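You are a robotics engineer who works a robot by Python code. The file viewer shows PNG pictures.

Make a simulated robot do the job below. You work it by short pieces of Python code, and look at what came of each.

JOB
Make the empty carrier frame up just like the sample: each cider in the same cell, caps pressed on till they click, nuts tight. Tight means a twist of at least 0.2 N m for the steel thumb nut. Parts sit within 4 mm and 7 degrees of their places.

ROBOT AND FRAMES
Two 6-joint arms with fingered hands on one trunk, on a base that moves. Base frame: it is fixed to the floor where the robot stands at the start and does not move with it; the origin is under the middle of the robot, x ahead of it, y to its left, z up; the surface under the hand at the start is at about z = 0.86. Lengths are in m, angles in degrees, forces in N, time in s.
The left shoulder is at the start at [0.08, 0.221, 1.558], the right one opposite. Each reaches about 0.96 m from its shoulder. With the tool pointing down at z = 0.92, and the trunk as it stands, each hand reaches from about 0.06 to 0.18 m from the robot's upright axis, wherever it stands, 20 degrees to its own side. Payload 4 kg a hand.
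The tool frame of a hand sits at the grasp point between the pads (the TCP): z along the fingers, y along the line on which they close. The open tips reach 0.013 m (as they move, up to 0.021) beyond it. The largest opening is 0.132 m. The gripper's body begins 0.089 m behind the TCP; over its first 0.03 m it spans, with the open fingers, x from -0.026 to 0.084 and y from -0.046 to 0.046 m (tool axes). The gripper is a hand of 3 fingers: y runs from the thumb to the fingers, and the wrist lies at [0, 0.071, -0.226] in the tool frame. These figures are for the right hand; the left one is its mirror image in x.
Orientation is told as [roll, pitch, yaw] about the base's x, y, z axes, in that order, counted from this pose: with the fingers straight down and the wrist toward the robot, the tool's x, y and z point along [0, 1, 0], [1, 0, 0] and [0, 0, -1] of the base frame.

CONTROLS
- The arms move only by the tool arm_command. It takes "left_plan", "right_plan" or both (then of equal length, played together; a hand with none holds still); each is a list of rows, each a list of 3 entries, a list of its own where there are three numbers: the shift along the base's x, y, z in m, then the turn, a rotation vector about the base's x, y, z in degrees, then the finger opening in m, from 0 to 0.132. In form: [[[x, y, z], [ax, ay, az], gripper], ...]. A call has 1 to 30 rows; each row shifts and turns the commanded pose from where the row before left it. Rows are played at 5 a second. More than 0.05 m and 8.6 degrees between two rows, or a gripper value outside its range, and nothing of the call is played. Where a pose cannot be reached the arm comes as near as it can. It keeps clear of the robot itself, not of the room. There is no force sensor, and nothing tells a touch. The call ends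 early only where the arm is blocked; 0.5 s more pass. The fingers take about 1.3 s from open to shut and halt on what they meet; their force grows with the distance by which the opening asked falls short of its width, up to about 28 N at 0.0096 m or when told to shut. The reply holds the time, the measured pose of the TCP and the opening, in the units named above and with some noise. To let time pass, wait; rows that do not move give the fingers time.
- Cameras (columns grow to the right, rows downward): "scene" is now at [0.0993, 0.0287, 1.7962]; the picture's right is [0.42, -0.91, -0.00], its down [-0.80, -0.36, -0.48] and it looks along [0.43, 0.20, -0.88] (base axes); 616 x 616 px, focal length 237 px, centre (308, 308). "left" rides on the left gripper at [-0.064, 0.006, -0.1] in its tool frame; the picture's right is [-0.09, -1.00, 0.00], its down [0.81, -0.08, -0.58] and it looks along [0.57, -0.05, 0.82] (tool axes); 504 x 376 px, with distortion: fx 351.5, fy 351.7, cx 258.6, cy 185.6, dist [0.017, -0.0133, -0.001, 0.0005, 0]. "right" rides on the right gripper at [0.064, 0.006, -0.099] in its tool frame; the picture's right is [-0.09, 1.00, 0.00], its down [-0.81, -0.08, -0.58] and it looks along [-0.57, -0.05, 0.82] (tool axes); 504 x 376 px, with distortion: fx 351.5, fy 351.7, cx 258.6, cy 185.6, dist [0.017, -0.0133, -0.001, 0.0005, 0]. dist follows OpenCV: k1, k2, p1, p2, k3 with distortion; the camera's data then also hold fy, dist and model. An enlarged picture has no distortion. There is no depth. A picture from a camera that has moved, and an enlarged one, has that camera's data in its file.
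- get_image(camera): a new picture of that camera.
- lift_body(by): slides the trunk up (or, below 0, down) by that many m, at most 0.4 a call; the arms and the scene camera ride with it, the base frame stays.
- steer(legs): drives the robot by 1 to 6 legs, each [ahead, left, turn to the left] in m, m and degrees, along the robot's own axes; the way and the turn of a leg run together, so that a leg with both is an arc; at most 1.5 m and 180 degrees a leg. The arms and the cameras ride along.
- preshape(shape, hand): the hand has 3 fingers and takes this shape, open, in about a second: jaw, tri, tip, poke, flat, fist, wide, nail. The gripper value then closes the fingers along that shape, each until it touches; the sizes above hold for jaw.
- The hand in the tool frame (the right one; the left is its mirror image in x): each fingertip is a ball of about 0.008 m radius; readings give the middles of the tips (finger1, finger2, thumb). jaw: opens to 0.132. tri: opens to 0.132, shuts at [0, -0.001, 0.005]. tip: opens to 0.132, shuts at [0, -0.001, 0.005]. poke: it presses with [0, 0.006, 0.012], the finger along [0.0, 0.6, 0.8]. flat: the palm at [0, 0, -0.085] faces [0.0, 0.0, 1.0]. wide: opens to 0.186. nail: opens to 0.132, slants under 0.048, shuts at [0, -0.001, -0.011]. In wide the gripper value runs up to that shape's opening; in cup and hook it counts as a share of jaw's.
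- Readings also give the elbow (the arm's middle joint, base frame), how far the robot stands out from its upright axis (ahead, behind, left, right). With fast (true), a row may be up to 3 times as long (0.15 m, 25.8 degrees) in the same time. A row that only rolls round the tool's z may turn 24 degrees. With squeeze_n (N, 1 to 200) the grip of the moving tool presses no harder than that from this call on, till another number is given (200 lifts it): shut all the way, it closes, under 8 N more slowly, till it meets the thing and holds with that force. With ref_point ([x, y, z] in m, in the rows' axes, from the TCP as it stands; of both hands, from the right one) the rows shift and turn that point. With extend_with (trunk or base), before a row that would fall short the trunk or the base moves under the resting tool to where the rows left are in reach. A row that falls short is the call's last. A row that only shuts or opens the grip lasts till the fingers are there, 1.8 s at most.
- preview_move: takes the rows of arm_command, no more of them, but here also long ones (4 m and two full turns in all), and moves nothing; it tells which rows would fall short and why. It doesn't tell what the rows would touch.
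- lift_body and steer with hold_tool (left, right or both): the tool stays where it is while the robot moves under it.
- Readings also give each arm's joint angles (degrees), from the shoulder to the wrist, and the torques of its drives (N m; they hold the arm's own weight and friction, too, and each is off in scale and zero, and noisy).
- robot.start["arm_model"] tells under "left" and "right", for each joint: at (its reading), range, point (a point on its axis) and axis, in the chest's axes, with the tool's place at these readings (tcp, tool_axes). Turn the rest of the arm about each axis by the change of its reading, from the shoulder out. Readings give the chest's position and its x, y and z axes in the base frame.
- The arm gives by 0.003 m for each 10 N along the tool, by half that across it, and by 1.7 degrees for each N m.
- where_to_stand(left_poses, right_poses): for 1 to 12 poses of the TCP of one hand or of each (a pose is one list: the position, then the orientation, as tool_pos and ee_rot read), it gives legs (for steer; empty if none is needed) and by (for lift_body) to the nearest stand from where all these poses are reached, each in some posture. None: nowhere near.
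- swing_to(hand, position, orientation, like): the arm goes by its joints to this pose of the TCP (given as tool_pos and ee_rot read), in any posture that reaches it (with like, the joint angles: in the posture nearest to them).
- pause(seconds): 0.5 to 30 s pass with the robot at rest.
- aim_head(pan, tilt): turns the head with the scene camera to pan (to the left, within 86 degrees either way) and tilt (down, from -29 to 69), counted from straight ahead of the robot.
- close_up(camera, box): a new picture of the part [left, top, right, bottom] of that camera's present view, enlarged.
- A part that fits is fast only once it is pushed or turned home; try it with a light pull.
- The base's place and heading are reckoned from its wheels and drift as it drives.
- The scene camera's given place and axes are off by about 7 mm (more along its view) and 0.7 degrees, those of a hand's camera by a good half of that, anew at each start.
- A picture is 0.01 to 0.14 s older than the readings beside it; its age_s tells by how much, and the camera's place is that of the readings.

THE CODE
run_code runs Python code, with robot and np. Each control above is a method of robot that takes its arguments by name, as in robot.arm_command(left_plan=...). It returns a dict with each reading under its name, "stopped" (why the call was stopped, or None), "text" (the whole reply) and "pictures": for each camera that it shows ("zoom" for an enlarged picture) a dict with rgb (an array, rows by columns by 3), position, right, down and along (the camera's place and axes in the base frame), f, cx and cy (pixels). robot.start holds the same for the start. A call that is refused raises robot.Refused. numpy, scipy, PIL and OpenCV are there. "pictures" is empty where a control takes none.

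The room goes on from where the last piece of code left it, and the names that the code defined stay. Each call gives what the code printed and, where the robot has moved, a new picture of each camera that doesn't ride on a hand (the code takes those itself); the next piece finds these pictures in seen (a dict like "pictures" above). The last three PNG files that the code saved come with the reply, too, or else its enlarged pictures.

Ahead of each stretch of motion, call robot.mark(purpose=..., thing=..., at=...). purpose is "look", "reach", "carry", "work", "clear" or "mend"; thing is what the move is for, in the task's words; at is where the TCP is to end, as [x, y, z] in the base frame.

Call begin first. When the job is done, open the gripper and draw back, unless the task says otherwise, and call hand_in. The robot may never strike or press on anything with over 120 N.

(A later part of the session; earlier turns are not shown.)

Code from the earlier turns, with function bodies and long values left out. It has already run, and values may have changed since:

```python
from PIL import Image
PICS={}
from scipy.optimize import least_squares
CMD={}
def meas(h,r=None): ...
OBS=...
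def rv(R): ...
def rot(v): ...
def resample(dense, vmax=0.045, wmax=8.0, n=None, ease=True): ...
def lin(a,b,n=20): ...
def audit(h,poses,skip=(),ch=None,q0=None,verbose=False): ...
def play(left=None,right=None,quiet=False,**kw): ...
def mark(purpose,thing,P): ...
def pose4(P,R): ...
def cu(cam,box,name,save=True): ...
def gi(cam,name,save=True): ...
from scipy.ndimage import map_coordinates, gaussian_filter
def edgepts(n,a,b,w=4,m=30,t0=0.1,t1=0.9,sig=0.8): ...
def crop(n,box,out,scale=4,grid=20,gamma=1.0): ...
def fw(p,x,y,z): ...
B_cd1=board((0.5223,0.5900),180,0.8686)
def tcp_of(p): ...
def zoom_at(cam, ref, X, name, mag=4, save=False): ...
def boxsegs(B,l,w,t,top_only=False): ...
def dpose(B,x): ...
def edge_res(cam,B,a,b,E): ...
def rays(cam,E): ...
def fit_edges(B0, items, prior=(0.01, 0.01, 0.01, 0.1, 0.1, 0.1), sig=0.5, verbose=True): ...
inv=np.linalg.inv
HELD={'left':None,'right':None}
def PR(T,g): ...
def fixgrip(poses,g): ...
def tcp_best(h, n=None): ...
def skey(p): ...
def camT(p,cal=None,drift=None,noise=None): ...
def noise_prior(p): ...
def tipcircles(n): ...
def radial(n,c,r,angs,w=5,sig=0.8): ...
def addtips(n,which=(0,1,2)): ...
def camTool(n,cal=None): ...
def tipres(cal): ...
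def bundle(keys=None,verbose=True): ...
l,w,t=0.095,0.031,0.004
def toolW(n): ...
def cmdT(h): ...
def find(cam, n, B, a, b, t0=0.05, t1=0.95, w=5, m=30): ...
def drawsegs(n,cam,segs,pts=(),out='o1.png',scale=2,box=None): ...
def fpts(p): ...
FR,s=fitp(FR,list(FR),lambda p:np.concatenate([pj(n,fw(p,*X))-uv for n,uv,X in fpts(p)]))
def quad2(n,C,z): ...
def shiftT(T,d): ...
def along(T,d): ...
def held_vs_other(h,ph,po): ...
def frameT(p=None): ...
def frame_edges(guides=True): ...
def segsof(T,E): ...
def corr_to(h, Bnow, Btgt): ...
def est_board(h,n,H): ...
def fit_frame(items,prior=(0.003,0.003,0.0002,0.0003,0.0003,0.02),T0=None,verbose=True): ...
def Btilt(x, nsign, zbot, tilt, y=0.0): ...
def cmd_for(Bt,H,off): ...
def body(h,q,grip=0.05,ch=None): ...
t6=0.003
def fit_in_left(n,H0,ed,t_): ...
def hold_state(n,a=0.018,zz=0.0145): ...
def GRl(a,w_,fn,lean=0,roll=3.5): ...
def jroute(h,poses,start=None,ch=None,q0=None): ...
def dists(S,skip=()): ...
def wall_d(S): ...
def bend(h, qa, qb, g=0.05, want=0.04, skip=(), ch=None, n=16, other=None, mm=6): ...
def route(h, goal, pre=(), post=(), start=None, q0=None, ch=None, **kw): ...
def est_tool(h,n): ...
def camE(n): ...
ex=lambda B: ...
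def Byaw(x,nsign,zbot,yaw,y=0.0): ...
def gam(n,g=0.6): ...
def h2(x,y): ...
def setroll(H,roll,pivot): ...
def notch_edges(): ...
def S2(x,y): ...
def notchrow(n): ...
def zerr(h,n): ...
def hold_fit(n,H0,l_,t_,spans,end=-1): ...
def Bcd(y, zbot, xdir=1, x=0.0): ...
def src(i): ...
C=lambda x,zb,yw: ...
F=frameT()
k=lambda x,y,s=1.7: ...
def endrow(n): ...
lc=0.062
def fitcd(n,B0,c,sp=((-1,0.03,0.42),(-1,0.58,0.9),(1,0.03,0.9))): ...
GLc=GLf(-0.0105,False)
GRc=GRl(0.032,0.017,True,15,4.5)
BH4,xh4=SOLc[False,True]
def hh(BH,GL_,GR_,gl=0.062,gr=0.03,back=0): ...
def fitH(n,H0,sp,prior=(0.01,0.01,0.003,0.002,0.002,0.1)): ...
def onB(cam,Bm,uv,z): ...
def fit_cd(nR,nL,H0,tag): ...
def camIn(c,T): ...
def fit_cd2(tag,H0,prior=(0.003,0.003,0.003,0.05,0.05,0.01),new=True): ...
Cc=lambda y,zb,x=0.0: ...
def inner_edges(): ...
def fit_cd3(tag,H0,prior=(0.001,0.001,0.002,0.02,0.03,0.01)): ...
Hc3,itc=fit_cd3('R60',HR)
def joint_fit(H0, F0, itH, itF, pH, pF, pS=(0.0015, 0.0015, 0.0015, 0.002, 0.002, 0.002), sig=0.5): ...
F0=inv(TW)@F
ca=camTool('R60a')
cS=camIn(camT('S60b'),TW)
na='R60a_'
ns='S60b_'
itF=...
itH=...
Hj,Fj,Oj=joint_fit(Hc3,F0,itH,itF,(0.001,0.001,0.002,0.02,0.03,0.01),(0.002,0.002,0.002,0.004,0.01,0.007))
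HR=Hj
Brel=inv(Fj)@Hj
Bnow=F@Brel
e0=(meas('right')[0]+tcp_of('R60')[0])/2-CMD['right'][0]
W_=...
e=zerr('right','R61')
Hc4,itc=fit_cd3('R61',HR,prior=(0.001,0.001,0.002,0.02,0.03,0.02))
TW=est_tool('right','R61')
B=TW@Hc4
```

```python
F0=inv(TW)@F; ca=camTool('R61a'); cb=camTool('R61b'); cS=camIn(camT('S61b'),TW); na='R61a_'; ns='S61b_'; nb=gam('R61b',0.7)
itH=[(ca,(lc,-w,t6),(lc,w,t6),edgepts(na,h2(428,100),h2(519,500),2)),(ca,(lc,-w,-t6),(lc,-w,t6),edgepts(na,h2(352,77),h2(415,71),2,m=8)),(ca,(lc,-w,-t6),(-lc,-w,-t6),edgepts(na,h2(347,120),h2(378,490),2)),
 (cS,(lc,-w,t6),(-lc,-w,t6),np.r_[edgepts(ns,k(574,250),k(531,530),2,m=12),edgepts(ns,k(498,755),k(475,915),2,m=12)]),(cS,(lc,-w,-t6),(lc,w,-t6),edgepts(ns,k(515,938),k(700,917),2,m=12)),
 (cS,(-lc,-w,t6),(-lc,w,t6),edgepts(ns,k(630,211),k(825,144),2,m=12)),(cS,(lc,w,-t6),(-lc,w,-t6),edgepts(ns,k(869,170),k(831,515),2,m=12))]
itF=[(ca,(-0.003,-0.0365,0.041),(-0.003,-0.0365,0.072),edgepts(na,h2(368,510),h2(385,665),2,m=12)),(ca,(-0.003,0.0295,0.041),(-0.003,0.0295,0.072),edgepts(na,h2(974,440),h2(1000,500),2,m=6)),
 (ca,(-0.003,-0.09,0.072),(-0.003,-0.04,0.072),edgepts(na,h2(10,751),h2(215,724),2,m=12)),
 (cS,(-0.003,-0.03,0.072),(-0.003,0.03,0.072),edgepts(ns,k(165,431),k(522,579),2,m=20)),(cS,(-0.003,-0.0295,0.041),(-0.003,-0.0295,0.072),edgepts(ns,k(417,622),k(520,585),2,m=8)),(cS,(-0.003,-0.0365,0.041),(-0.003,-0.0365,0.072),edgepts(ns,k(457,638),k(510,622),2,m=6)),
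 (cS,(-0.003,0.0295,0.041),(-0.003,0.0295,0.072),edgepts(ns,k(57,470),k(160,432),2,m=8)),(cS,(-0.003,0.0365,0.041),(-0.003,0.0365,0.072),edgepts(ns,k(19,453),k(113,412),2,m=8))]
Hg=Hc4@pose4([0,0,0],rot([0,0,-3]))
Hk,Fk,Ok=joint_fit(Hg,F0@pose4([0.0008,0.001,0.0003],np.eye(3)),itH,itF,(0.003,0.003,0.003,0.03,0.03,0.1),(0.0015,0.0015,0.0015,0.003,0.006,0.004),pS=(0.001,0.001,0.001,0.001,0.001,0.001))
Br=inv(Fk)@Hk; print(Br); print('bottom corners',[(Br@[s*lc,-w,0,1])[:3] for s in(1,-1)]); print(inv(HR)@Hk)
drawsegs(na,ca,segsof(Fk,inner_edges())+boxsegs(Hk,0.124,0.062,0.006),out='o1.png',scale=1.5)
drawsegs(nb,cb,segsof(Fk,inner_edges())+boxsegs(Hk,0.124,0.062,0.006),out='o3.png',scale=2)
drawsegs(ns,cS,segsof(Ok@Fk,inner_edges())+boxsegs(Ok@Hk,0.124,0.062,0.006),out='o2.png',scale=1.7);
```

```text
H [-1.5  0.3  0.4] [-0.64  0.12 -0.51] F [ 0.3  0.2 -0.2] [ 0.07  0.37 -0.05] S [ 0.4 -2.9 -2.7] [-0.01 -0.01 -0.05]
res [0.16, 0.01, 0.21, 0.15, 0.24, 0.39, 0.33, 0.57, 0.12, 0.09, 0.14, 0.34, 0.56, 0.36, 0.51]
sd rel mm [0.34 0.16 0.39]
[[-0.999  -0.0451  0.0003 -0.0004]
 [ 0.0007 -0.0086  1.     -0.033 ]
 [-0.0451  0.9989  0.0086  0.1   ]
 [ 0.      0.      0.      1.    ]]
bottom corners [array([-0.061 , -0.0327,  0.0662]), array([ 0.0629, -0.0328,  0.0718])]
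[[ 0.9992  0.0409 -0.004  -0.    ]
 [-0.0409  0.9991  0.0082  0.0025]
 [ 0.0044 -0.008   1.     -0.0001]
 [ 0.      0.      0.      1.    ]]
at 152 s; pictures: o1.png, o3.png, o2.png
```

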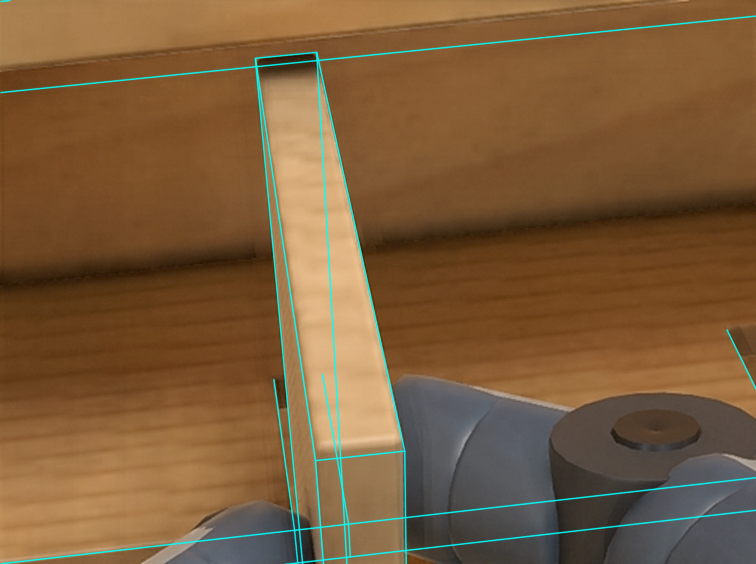

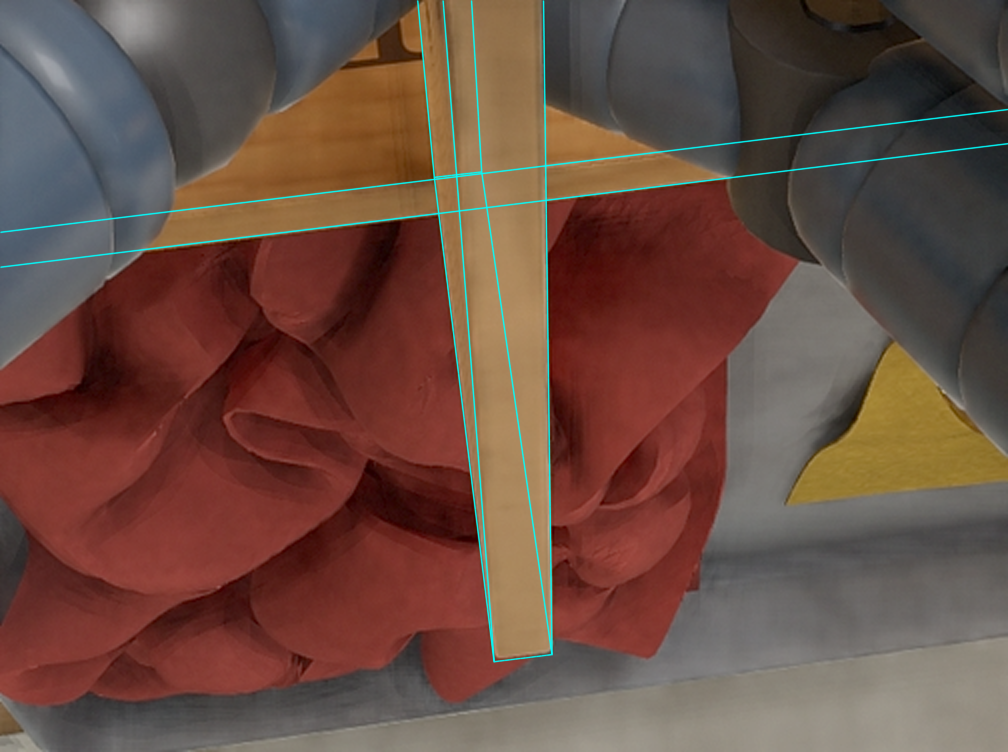

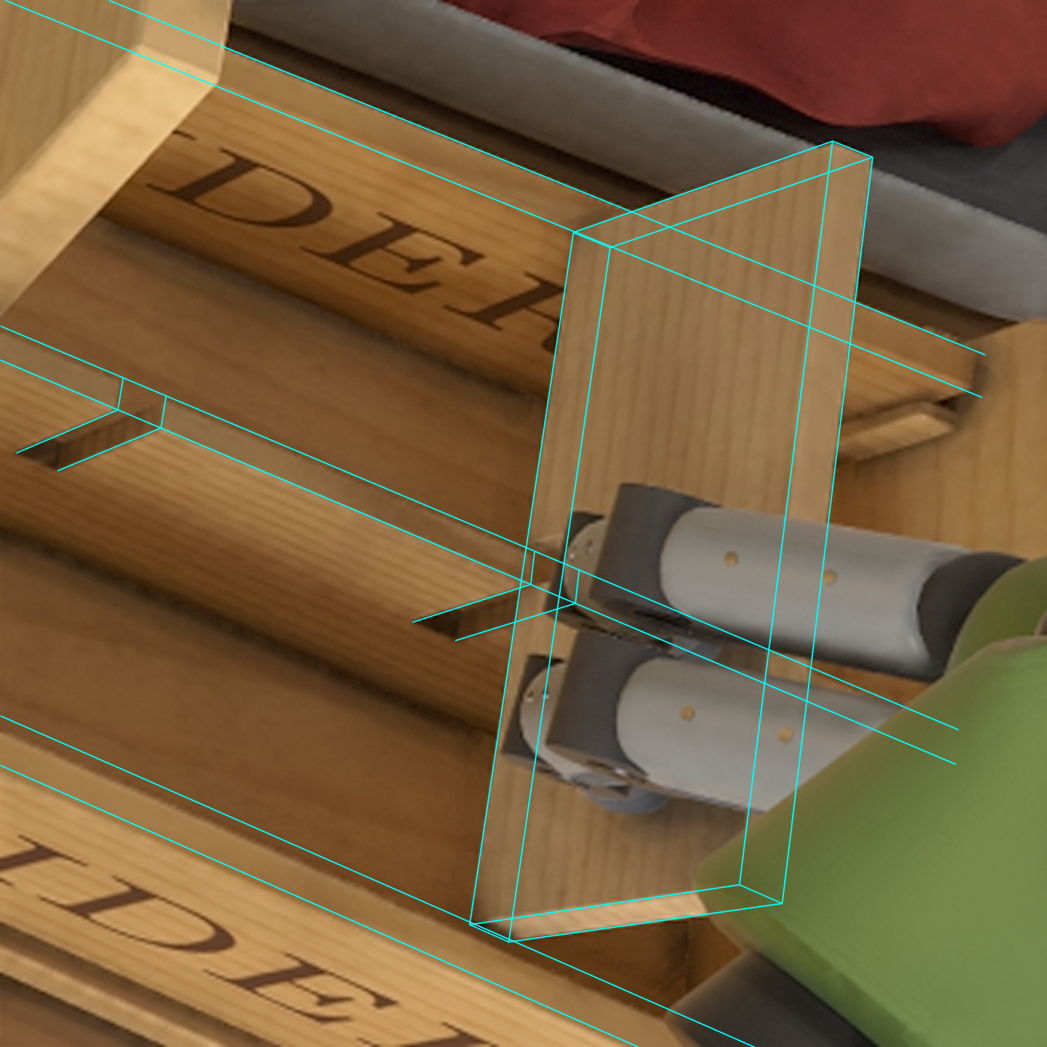

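```python
mark('mend','cross divider',CMD['right'][0]+[-0.002,0,0.007])
e1=(meas('right')[0]+tcp_of('R61')[0])/2-CMD['right'][0]
# where the divider would hang with the arm unloaded
Bnow=shiftT(F@Br,[0,0,-(e1[2]-e0[2])]); Bnow=Bnow@pose4([0,0,0],rot([0,0,0.0]))
Tt=corr_to('right',Bnow,Bcd(-0.033,0.0732,-1,-0.0005)); print(Tt[:3,3]-CMD['right'][0],rv(Tt[:3,:3]@CMD['right'][1].T))
pr=resample(lin(CMD['right'],PR(Tt,0.0)),n=3); pr[0]=(pr[0][0]+[0,0,0.001],pr[0][1],0.0)
r=play(right=pr); e=zerr('right','R62'); print(e)
gi('scene','S62',False); zoom_at('scene','S62',fw(FR,0.0,-0.02,0.085),'S62b',mag=11); TW=est_tool('right','R62')
cu('right',[170,0,370,149],'R62a',False); cu('right',[170,180,370,329],'R62b',False)
F0=inv(TW)@F@pose4([0.001,0.001,0.0002],np.eye(3)); ca=camTool('R62a'); cb=camTool('R62b'); cS=camIn(camT('S62b'),TW); na=gam('R62a',0.7); nb=gam('R62b',0.7); ns=gam('S62b',0.7)
drawsegs(na,ca,segsof(F0,inner_edges())+boxsegs(Hk,0.124,0.062,0.006),out='o1.png',scale=2)
drawsegs(nb,cb,segsof(F0,inner_edges())+boxsegs(Hk,0.124,0.062,0.006),out='o3.png',scale=1.5)
drawsegs(ns,cS,[],out='o2.png',scale=1.7);
```

```text
[0.0006 0.0001 0.0077] [-0.4195  2.5953  0.0263]
right P [ 0.4924 -0.2219  0.9835] rpy [-13.5  -5.4  90.6] err mm [ 2.2  0.7 -0.3] rot [-0.1 -0.1  0. ] grip 0.0026 q [27.0, -4.7, 0.0, 126.1, -24.9, -93.0, -120.0] tq [-3.16, 5.12, -0.53, 7.7, -0.8, 0.13, -0.07]
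R62 tcp [ 0.4928 -0.2207  0.9838] err mm [ 2.6  1.9 -0. ] rot [-0.2  -0.23  0.05]
[ 0.0024  0.0013 -0.0001]
at 153 s; pictures: scene, o1.png, o3.png, o2.png
```

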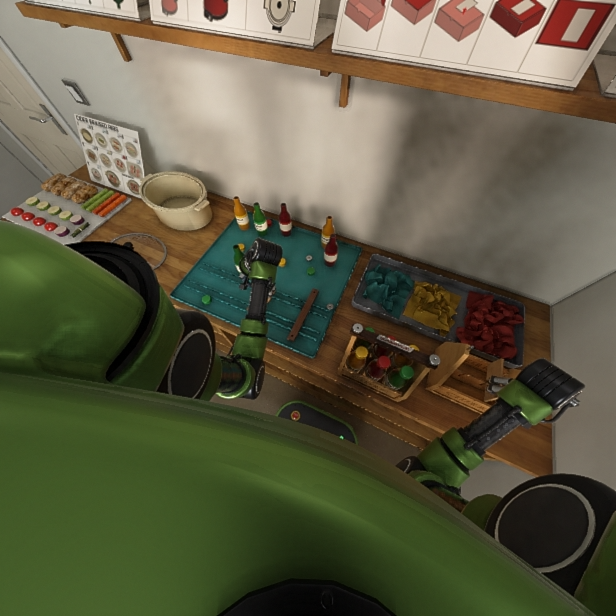

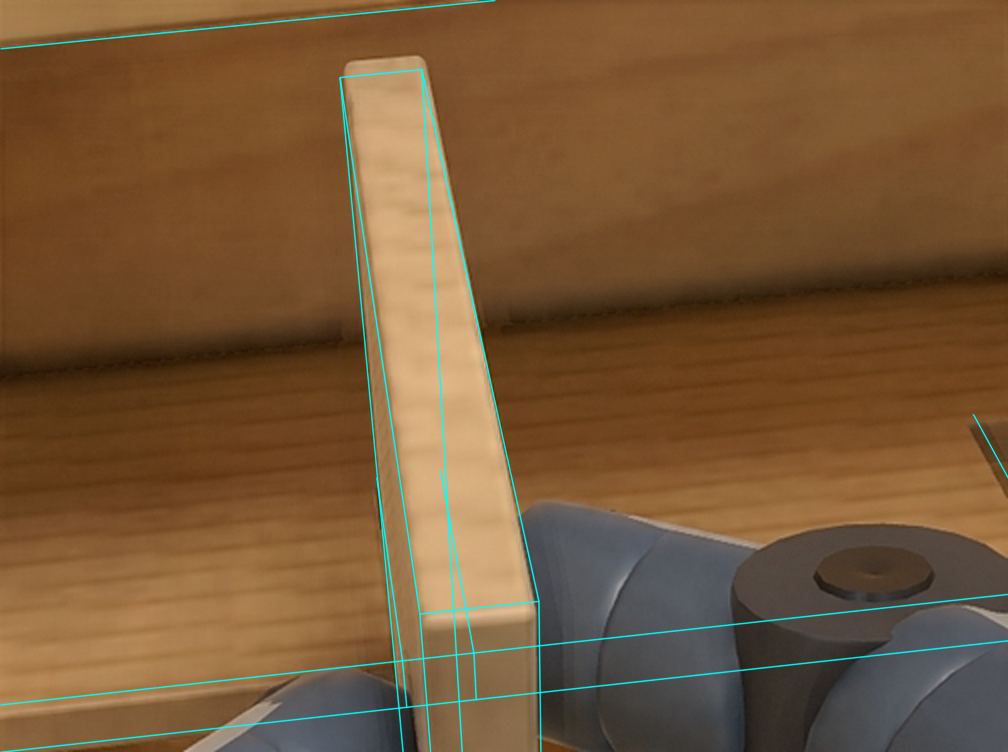

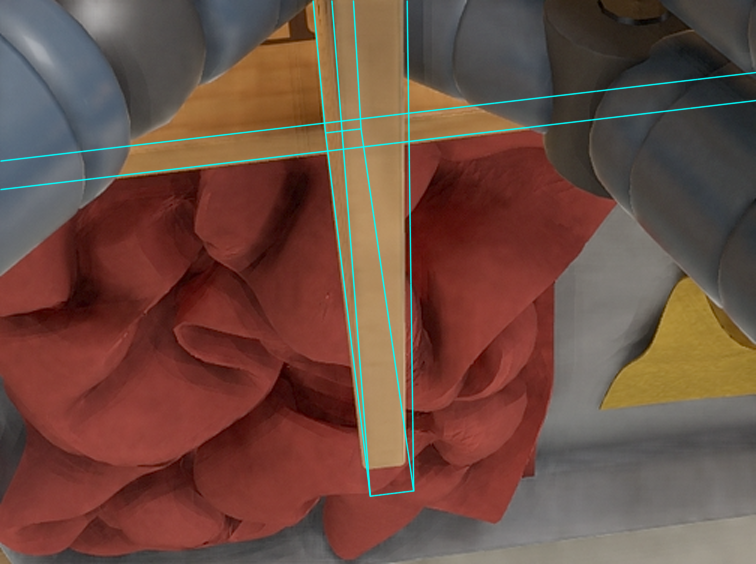

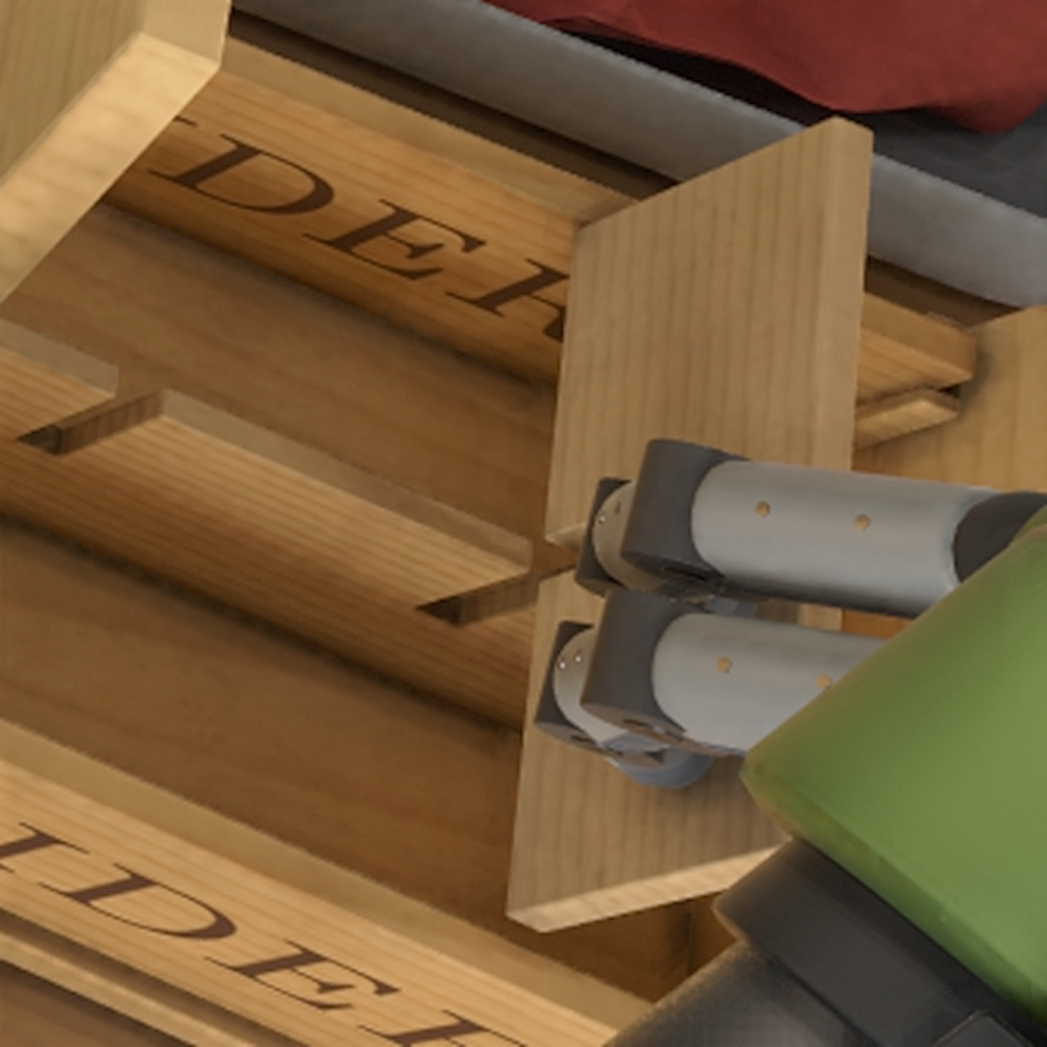

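```python
k15=lambda x,y:k(x,y,1.5)
itH=[(ca,(lc,-w,t6),(lc,w,t6),edgepts(na,h2(432,90),h2(520,500),3)),(ca,(lc,-w,-t6),(lc,-w,t6),edgepts(na,h2(352,61),h2(418,55),2,m=8)),(ca,(lc,-w,-t6),(-lc,-w,-t6),edgepts(na,h2(347,110),h2(378,490),3)),
 (cb,(-lc,w,-t6),(-lc,w,t6),edgepts(nb,k15(367,468),k15(400,465),2,m=8)),(cb,(lc,w,t6),(-lc,w,t6),edgepts(nb,k15(405,160),k15(405,455),3)),
 (cS,(lc,-w,t6),(-lc,-w,t6),np.r_[edgepts(ns,k(575,250),k(549,530),2,m=12),edgepts(ns,k(524,680),k(508,905),2,m=12)]),(cS,(lc,-w,-t6),(lc,w,-t6),edgepts(ns,k(548,931),k(730,886),2,m=12)),(cS,(lc,-w,t6),(lc,w,t6),edgepts(ns,k(518,913),k(765,851),2,m=12)),
 (cS,(-lc,-w,t6),(-lc,w,t6),edgepts(ns,k(640,201),k(830,119),2,m=12)),(cS,(lc,w,-t6),(-lc,w,-t6),edgepts(ns,k(872,145),k(852,460),2,m=12))]
itF=[(ca,(-0.003,0.0295,0.041),(-0.003,0.0295,0.072),edgepts(na,h2(973,432),h2(1002,488),2,m=6)),
 (ca,(-0.003,-0.09,0.072),(-0.003,-0.04,0.072),edgepts(na,h2(10,711),h2(270,680),2,m=12)),
 (cS,(-0.003,-0.03,0.072),(-0.003,0.03,0.072),edgepts(ns,k(165,418),k(525,567),2,m=20)),(cS,(-0.003,-0.0295,0.041),(-0.003,-0.0295,0.072),edgepts(ns,k(417,608),k(523,572),2,m=8)),(cS,(-0.003,-0.0365,0.041),(-0.003,-0.0365,0.072),edgepts(ns,k(458,625),k(528,605),2,m=6)),
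 (cS,(-0.003,0.0295,0.041),(-0.003,0.0295,0.072),edgepts(ns,k(60,456),k(160,420),2,m=8)),(cS,(-0.003,0.0365,0.041),(-0.003,0.0365,0.072),edgepts(ns,k(22,440),k(113,399),2,m=8))]
Hk,Fk,Ok=joint_fit(HR,F0,itH,itF,(0.002,0.002,0.002,0.03,0.03,0.05),(0.0015,0.0015,0.0015,0.003,0.006,0.004),pS=(0.001,0.001,0.001,0.001,0.001,0.001))
Br=inv(Fk)@Hk; print(Br); print('bottom corners',[(Br@[s*lc,-w,0,1])[:3] for s in(1,0,-1)]); print(inv(HR)@Hk)
drawsegs(na,ca,segsof(Fk,inner_edges())+boxsegs(Hk,0.124,0.062,0.006),out='o1.png',scale=1.5)
drawsegs(ns,cS,segsof(Ok@Fk,inner_edges())+boxsegs(Ok@Hk,0.124,0.062,0.006),out='o2.png',scale=1.7);
```

```text
H [-0.2  0.2 -0.2] [-0.8  -0.41 -0.68] F [ 1.5 -0.1 -0.4] [ 0.01  0.3  -0.21] S [-0.3 -3.3 -3.7] [-0.04  0.   -0.01]
res [0.07, 0.05, 0.13, 0.05, 0.1, 0.15, 0.05, 0.17, 0.15, 0.32, 0.08, 0.39, 0.15, 0.34, 0.41, 0.37, 0.35]
sd rel mm [0.33 0.15 0.29]
[[-0.9996  0.0296  0.0008  0.001 ]
 [ 0.0006 -0.0086  1.     -0.0343]
 [ 0.0296  0.9995  0.0086  0.1022]
 [ 0.      0.      0.      1.    ]]
bottom corners [array([-0.0619, -0.034 ,  0.0731]), array([ 0.0001, -0.0341,  0.0713]), array([ 0.0621, -0.0341,  0.0694])]
[[ 0.9999  0.0118 -0.007  -0.0002]
 [-0.0117  0.9998  0.014   0.0002]
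 [ 0.0072 -0.014   0.9999 -0.0002]
 [ 0.      0.      0.      1.    ]]
at 153 s; pictures: o1.png, o2.png
```

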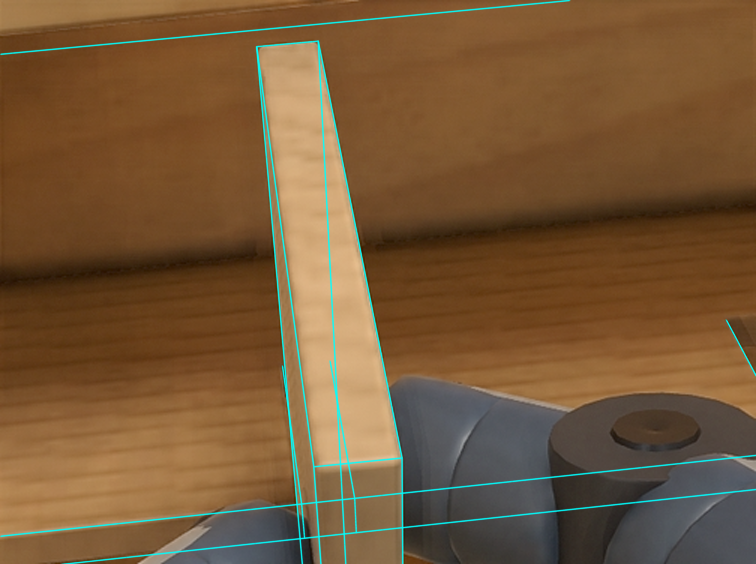

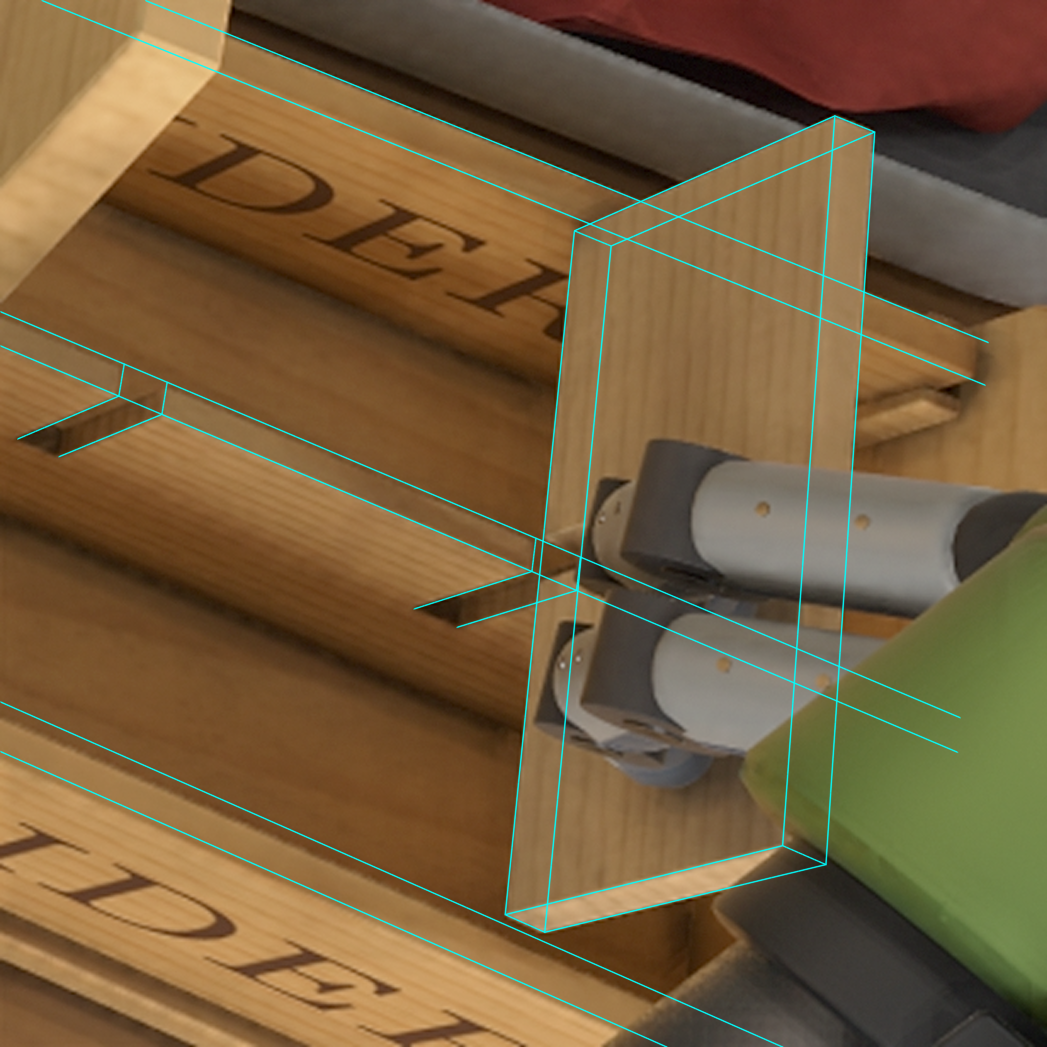

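```python
HR=Hk; Bnow=F@Br; mark('work','cross divider',(Bcd(-0.033,0.01,-1)@inv(HR))[:3,3])
def Bp(y,zb,x,pitch):
    Bq=Bcd(y,zb,-1,x); pv=(Bq@[0,-w,0,1])[:3]; Rr=rot(F[:3,1]*pitch); return pose4(pv+Rr@(Bq[:3,3]-pv),Rr@Bq[:3,:3])
W_=[PR(corr_to('right',Bnow,Bp(-0.0334,z,x,p)),0.0) for z,x,p in((0.0712,0.0,1.3),(0.069,-0.0001,0.8),(0.066,-0.0001,0.3),(0.063,0,0))]
print([np.round(p[0]-CMD['right'][0],4) for p in W_])
def farend(n):
    g=PICS[n]['rgb'][280:325,274:280].astype(float).mean(1); d=np.linalg.norm(np.diff(gaussian_filter(g,(0.7,0)),axis=0),axis=1); return 280.5+d.argmax()
r=play(right=W_); e=zerr('right','R63'); print(e,[farend(x) for x in('R60','R61','R62','R63')])
def shots(i,zc=0.08):
    global TW,F0,ca,cb,cS,na,nb,ns
    gi('scene',f'S{i}',False); zoom_at('scene',f'S{i}',fw(FR,0.0,YC+0.013,zc),f'S{i}b',mag=11); TW=est_tool('right',f'R{i}')
    cu('right',[170,0,370,149],f'R{i}a',False); cu('right',[170,180,370,329],f'R{i}b',False)
    F0=inv(TW)@F@pose4([0.001,0.001,0.0002],np.eye(3)); ca=camTool(f'R{i}a'); cb=camTool(f'R{i}b'); cS=camIn(camT(f'S{i}b'),TW); na=gam(f'R{i}a',0.7); nb=gam(f'R{i}b',0.7); ns=gam(f'S{i}b',0.7)
    print(inv(F0)@HR)
YC=-0.033; shots(63)
drawsegs(na,ca,boxsegs(HR,0.124,0.062,0.006),out='o1.png',scale=1.5)
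drawsegs(ns,cS,[],out='o2.png',scale=1.7);
```

```text
[array([-0.0004,  0.0011, -0.0003]), array([-0.0009,  0.0011, -0.0027]), array([-0.0013,  0.0011, -0.006 ]), array([-0.0015,  0.0011, -0.0092])]
right P [ 0.4892 -0.2217  0.9748] rpy [-14.9  -4.8  90.8] err mm [ 0.5 -0.2  0.2] rot [-0.1  0.2  0. ] grip 0.0026 q [27.3, -6.4, 0.0, 125.9, -24.6, -90.1, -118.8] tq [-3.58, 4.06, -0.35, 7.9, -0.85, 0.42, 0.06]
R63 tcp [ 0.4893 -0.2189  0.9746] err mm [0.6 2.6 0. ] rot [-0.05  0.21  0.01]
[0.0005 0.0012 0.0001] [np.float64(301.5), np.float64(309.5), np.float64(302.5), np.float64(302.5)]
[[-0.9999  0.0116  0.0036 -0.0001]
 [ 0.0036 -0.001   1.     -0.0337]
 [ 0.0116  0.9999  0.001   0.0937]
 [ 0.      0.      0.      1.    ]]
at 154 s; pictures: scene, o1.png, o2.png
```

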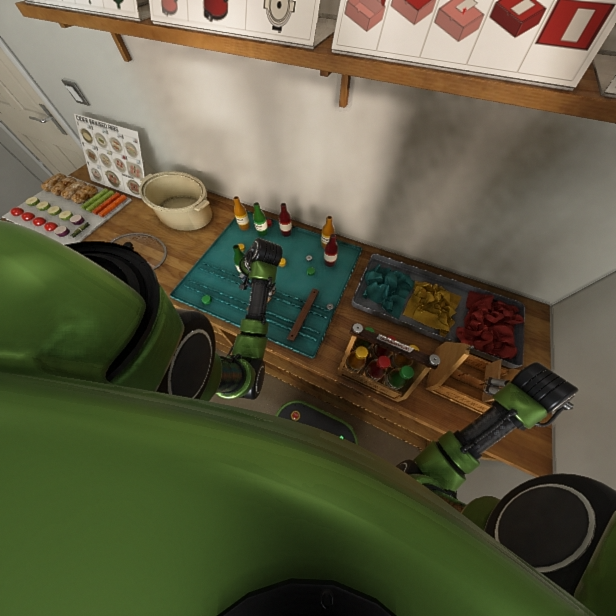

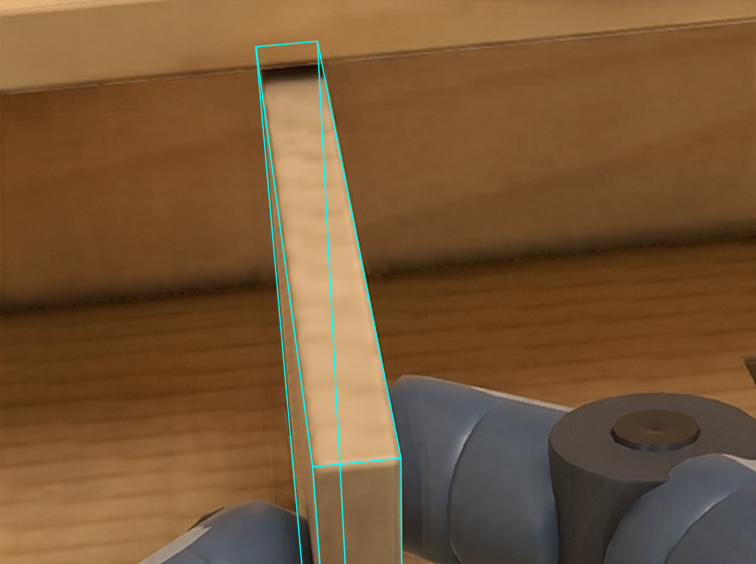

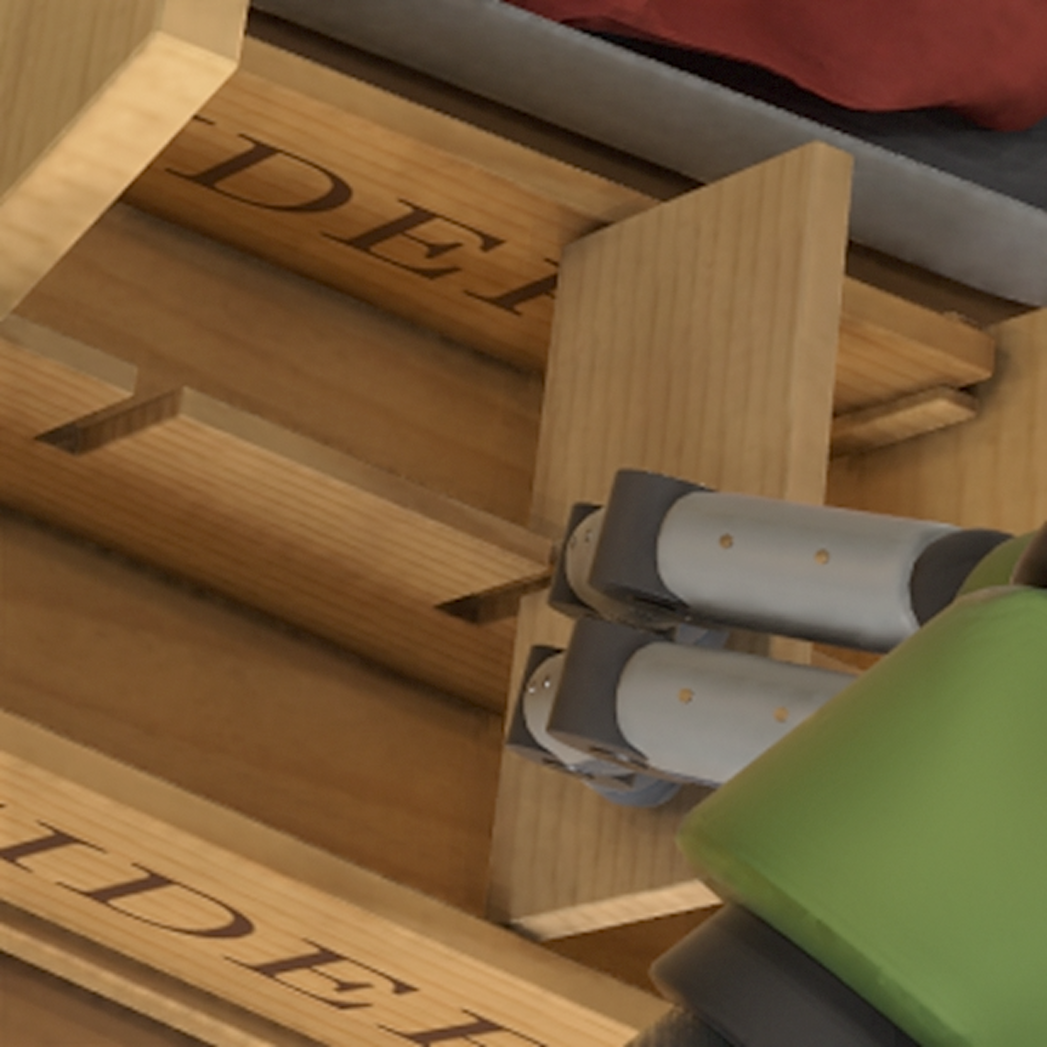

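```python
itH=[find(ca,na,HR,(lc,-w,t6),(lc,w,t6),0.3,0.85,3),find(ca,na,HR,(lc,-w,-t6),(-lc,-w,-t6),0.06,0.3,3),find(cb,nb,HR,(-lc,w,-t6),(-lc,w,t6),0.25,0.75,4,8),find(cb,nb,HR,(lc,w,t6),(-lc,w,t6),0.45,0.95,3),
 (cS,(lc,-w,t6),(-lc,-w,t6),np.r_[edgepts(ns,k(560,265),k(532,510),2,m=12),edgepts(ns,k(503,760),k(487,905),2,m=12)]),(cS,(lc,-w,-t6),(lc,w,-t6),edgepts(ns,k(548,940),k(715,906),2,m=12)),(cS,(lc,-w,t6),(lc,w,t6),edgepts(ns,k(530,915),k(695,880),2,m=12)),
 (cS,(-lc,-w,t6),(-lc,w,t6),edgepts(ns,k(665,201),k(812,142),2,m=12)),(cS,(lc,w,-t6),(-lc,w,-t6),edgepts(ns,k(853,165),k(825,495),2,m=12))]
itF=[(cS,(-0.003,-0.03,0.072),(-0.003,0.03,0.072),edgepts(ns,k(185,416),k(520,557),2,m=20)),(cS,(-0.003,-0.0295,0.041),(-0.003,-0.0295,0.072),edgepts(ns,k(438,606),k(540,572),2,m=8)),(cS,(-0.003,-0.0365,0.041),(-0.003,-0.0365,0.072),edgepts(ns,k(477,624),k(515,613),2,m=6)),
 (cS,(-0.003,0.0295,0.041),(-0.003,0.0295,0.072),edgepts(ns,k(76,455),k(178,418),2,m=8)),(cS,(-0.003,0.0365,0.041),(-0.003,0.0365,0.072),edgepts(ns,k(38,438),k(133,396),2,m=8)),
 (ca,(-0.0655,-0.05,0.072),(-0.0655,0.0,0.072),edgepts(na,k15(10,94),k15(740,20),3,m=20))]
Hk,Fk,Ok=joint_fit(HR,F0,itH,itF,(0.0007,0.0007,0.001,0.01,0.01,0.005),(0.001,0.0015,0.0007,0.002,0.003,0.003),pS=(0.002,0.002,0.002,0.001,0.001,0.001))
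Br=inv(Fk)@Hk; print(Br); print('bottom corners',[(Br@[s*lc,-w,0,1])[:3] for s in(1,0,-1)])
crop(ns,(270,290,360,380),'o1.png',10,grid=10)
```

```text
H [0.1 0.2 0.1] [-0.15  0.05  0.16] F [0.4 0.3 0.7] [-0.19  0.09 -0.01] S [ 0.8 -3.5 -3.9] [-0.02  0.02 -0.04]
res [0.08, 0.16, 0.06, 0.04, 0.19, 0.14, 0.3, 0.18, 0.17, 0.09, 0.26, 0.83, 0.45, 0.62, 0.32]
sd rel mm [0.49 0.53 0.98]
[[-0.9999  0.0129  0.0025 -0.0007]
 [ 0.0024 -0.0069  1.     -0.0341]
 [ 0.013   0.9999  0.0068  0.093 ]
 [ 0.      0.      0.      1.    ]]
bottom corners [array([-0.0631, -0.0338,  0.0628]), array([-0.0011, -0.0339,  0.062 ]), array([ 0.0609, -0.0341,  0.0612])]
at 154 s; pictures: o1.png
```

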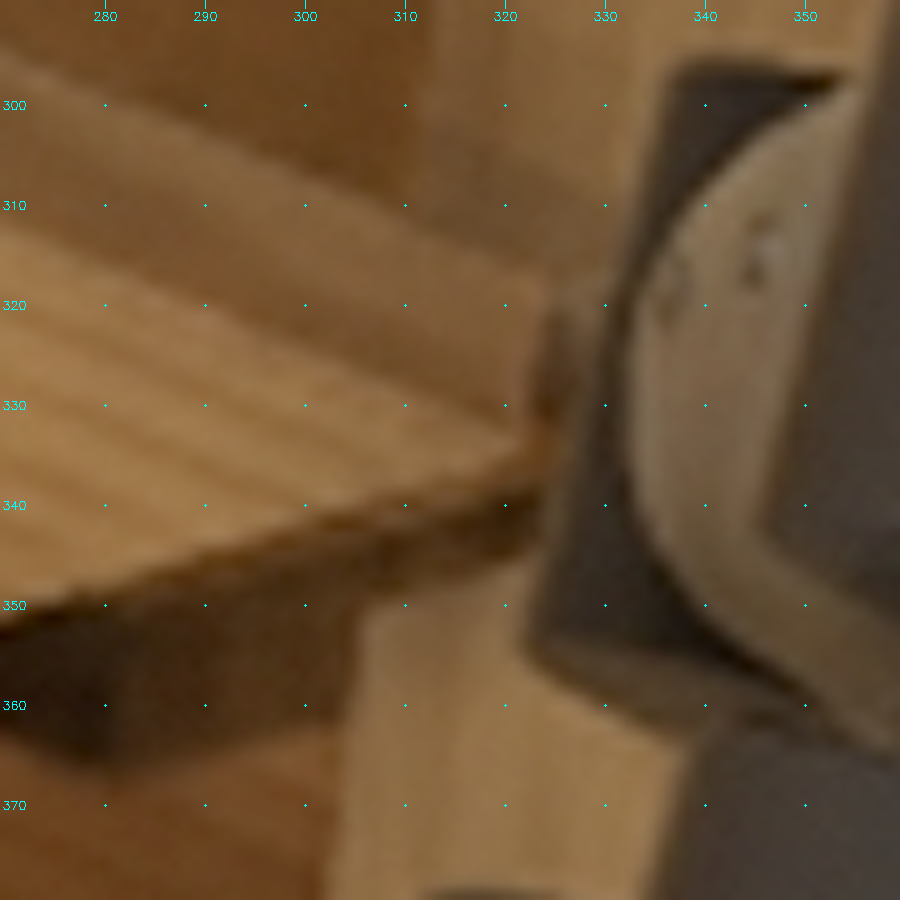

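```python
HR=Hk; Bq=Br.copy(); Bq[0,3]+=0.0003; Bq[1,3]+=0.0004; Bnow=F@Bq
W_=[PR(corr_to('right',Bnow,Bp(-0.033,z,0,p)),0.0) for z,p in((0.058,0.5),(0.051,0.1),(0.045,0),(0.041,0),(0.038,0),(0.0355,0))]
print([np.round(p[0]-CMD['right'][0],4) for p in W_])
r=play(right=W_); e=zerr('right','R64'); print(e,farend('R64'))
if e[2]<0.0018 and abs(farend('R64')-302.5)<2.1:
    P0,R1_,_=CMD['right']
    r=play(right=[(P0+[0,0,-z],R1_,0.0) for z in(0.005,0.013,0.020,0.025,0.028)]); e=zerr('right','R65'); print(e,farend('R65')); shots(65,0.05); Image.fromarray(PICS[gam('R65',0.7)]['rgb']).save('o1.png')
else: shots(64,0.06); Image.fromarray(PICS[gam('R64',0.7)]['rgb']).save('o1.png')
drawsegs(ns,cS,[],out='o2.png',scale=1.5);
```

```text
[array([ 0.0006,  0.0008, -0.0042]), array([ 0.0002,  0.0008, -0.0114]), array([ 0.0002,  0.0008, -0.0174]), array([ 0.0002,  0.0008, -0.0214]), array([ 0.0002,  0.0008, -0.0244]), array([ 0.0002,  0.0008, -0.0269])]
right P [ 0.4896 -0.2205  0.9464] rpy [-15.5  -4.6  90.7] err mm [ 0.7  0.2 -1.3] rot [ 0.1  0.3 -0.3] grip 0.0026 q [27.0, -8.5, 0.0, 122.9, -24.8, -84.9, -116.1] tq [-3.07, 3.94, -0.29, 7.9, -0.76, 0.4, 0.11]
R64 tcp [ 0.4904 -0.22    0.9468] err mm [ 1.5  0.7 -0.8] rot [ 0.03  0.28 -0.16]
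[ 0.0011  0.0005 -0.001 ] 302.5
right P [ 0.4899 -0.2206  0.921 ] rpy [-15.6  -4.5  90.7] err mm [1.  0.1 1.3] rot [ 0.   0.2 -0.3] grip 0.0026 q [27.1, -9.7, 0.0, 119.5, -25.0, -80.6, -114.2] tq [-1.97, 3.25, -0.11, 7.62, -0.69, 0.08, -0.05]
R65 tcp [ 0.4903 -0.2197  0.9208] err mm [1.4 1.  1.1] rot [ 0.06  0.26 -0.13]
[0.0012 0.0006 0.0012] 308.5
[[-1.      0.0022  0.0041  0.0009]
 [ 0.0041  0.0013  1.     -0.0335]
 [ 0.0022  1.     -0.0013  0.0404]
 [ 0.      0.      0.      1.    ]]
at 157 s; pictures: scene, o1.png, o2.png
```

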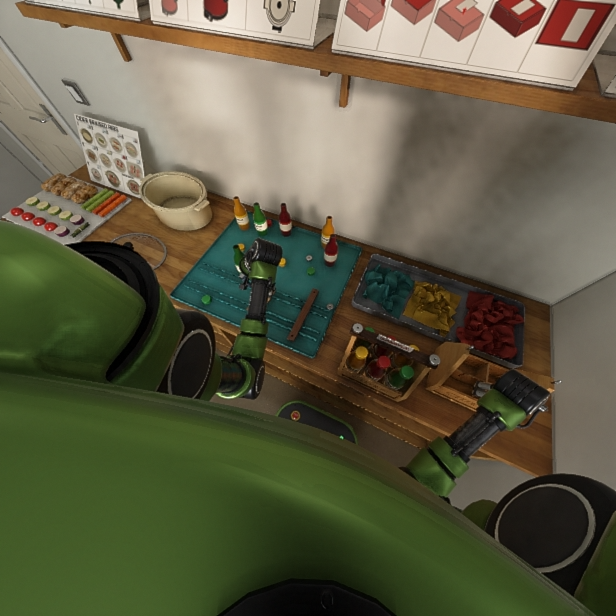

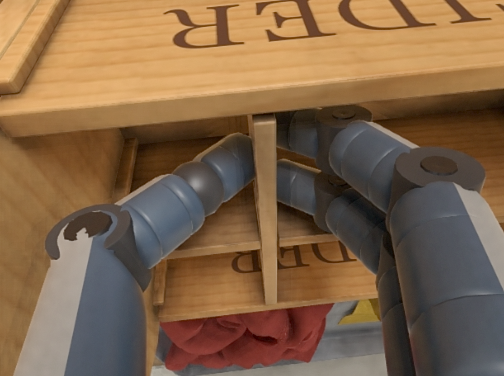

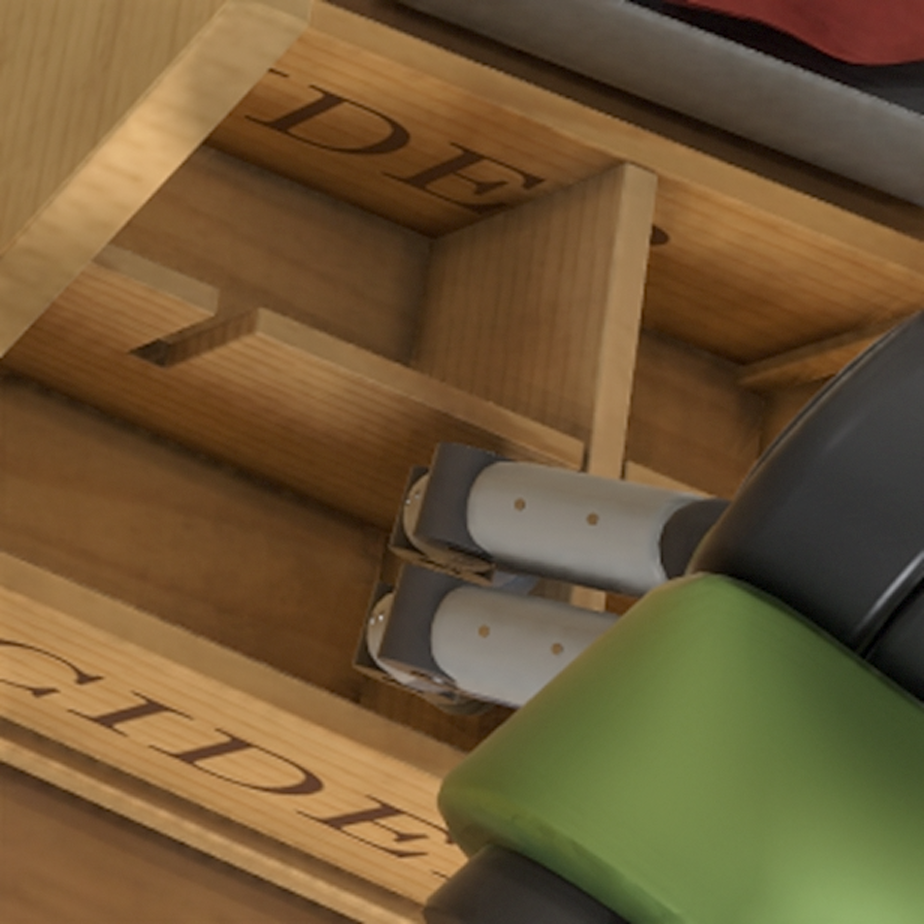

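```python
HELD['right']=None; OBS['cdR']=([0.458,-0.228,0.86],[0.584,-0.216,0.936])
B_cd1=fitcd('L60',B_cd1,camE('L60'),sp=((-1,0.03,0.42),(-1,0.58,0.85),(1,0.03,0.85))); print(B_cd1[:3,3])
P0,R1_,_=CMD['right']; up=np.array([-0.002,0.003,0.04])
TRpre=along(BH4@GRc,-0.05)
dr=route('right',PR(TRpre,0.03),start=(P0+[0,0.0005,0.003],R1_,0.014),pre=[(P0+[0,0.002,0.03],R1_,0.014),(P0+[0.004,0.012,0.09],R1_,0.014)],want=0.035)
pr=resample(dr,vmax=0.035); n_=len(pr)
pr=[(P0+[0,0.0003,0.002],R1_,0.014),(P0+[0,0.0005,0.003],R1_,0.014)]+[(p[0],p[1],0.014 if i<n_-5 else 0.03) for i,p in enumerate(pr)]
audit('right',pr,skip=('cdR','ldiv','railF'),verbose=True)
Tg=B_cd1@GLc; Pg,Rg=Tg[:3,3].copy(),Tg[:3,:3].copy(); OFFL=np.array([0.0007,0.0,0.0005]); print(Pg)
pl=fixgrip(resample(lin(CMD['left'],(Pg-OFFL+[0,0,0.013],Rg,0.074)),n=8),0.074); audit('left',pl,skip=('table',))
pl=[tuple(CMD['left'])]*(len(pr)-len(pl))+pl
```

```text
shift mm [-0.6  0.8  0.1] turn [0.   0.   0.21] sd [0.3 0.1 0.3] [0.06 0.06 0.13] res px [0.08, 0.08, 0.13, 0.08]
[0.5229 0.5892 0.8751]
0 [ 0.4889 -0.2204  0.9217] [  27.   -9.    0.  119.  -25.  -80. -114.] (0.005, 'frame', 35)
1 [ 0.4889 -0.2202  0.9227] [  27.   -9.    0.  119.  -25.  -80. -114.] (0.006, 'frame', 35)
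2 [ 0.4889 -0.2193  0.939 ] [  27.   -9.    0.  121.  -25.  -83. -115.] (0.006, 'frame', 35)
3 [ 0.4903 -0.2151  0.9714] [  26.   -7.    0.  125.  -25.  -88. -117.] (0.011, 'frame', 35)
4 [ 0.4925 -0.2097  1.0036] [  25.   -5.    0.  129.  -26.  -94. -118.] (0.018, 'frame', 35)
5 [ 0.4898 -0.1842  1.019 ] [  24.   -5.    0.  133.  -23.  -98. -117.] (0.043, 'frame', 35)
6 [ 0.5006 -0.1726  1.0447] [  24.   -4.    0.  136.  -19. -101. -115.] (0.039, 'frame', 31)
7 [ 0.5202 -0.1795  1.07  ] [  25.   -1.    0.  136.  -17. -101. -113.] (0.045, 'frame', 35)
8 [ 0.5412 -0.183   1.0947] [  26.    2.    0.  137.  -15. -101. -112.] (0.047, 'frame', 32)
9 [ 0.5616 -0.1716  1.1169] [  25.    4.    0.  137.  -12. -101. -110.] (0.051, 'frame', 27)
10 [ 0.5751 -0.1457  1.1311] [  23.    5.    0.  138.   -8. -101. -109.] (0.043, 'frame', 27)
11 [ 0.5823 -0.1153  1.1407] [  20.    6.    0.  138.   -5. -102. -108.] (0.046, 'frame', 24)
12 [ 0.5864 -0.0842  1.1502] [  18.    6.    0.  139.   -2. -103. -107.] (0.055, 'frame', 24)
13 [ 0.5903 -0.0549  1.164 ] [  16.    7.    0.  140.    1. -104. -105.] (0.075, 'frame', 24)
14 [ 0.5972 -0.0314  1.1856] [  14.    9.    0.  140.    5. -104. -104.] (0.079, 'sample', 8)
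15 [ 0.6013 -0.0222  1.1985] [  14.   10.    0.  140.    7. -104. -103.] (0.073, 'sample', 8)
right 16 rows; joint margin (np.float64(6.7), 15) max dq 5.7 clear ((0.005, 'frame', 35), 0) q end [  14.   10.    0.  140.    7. -104. -103.]
[0.5334 0.5892 0.8801]
left 8 rows; joint margin (np.float64(17.8), 0) max dq 1.5 clear ((0.074, 'b4', 32), 0) q end [  15.    3.    0.  102.  -39.  -92. -110.]
at 157 s; pictures: none, as the robot has not moved
```

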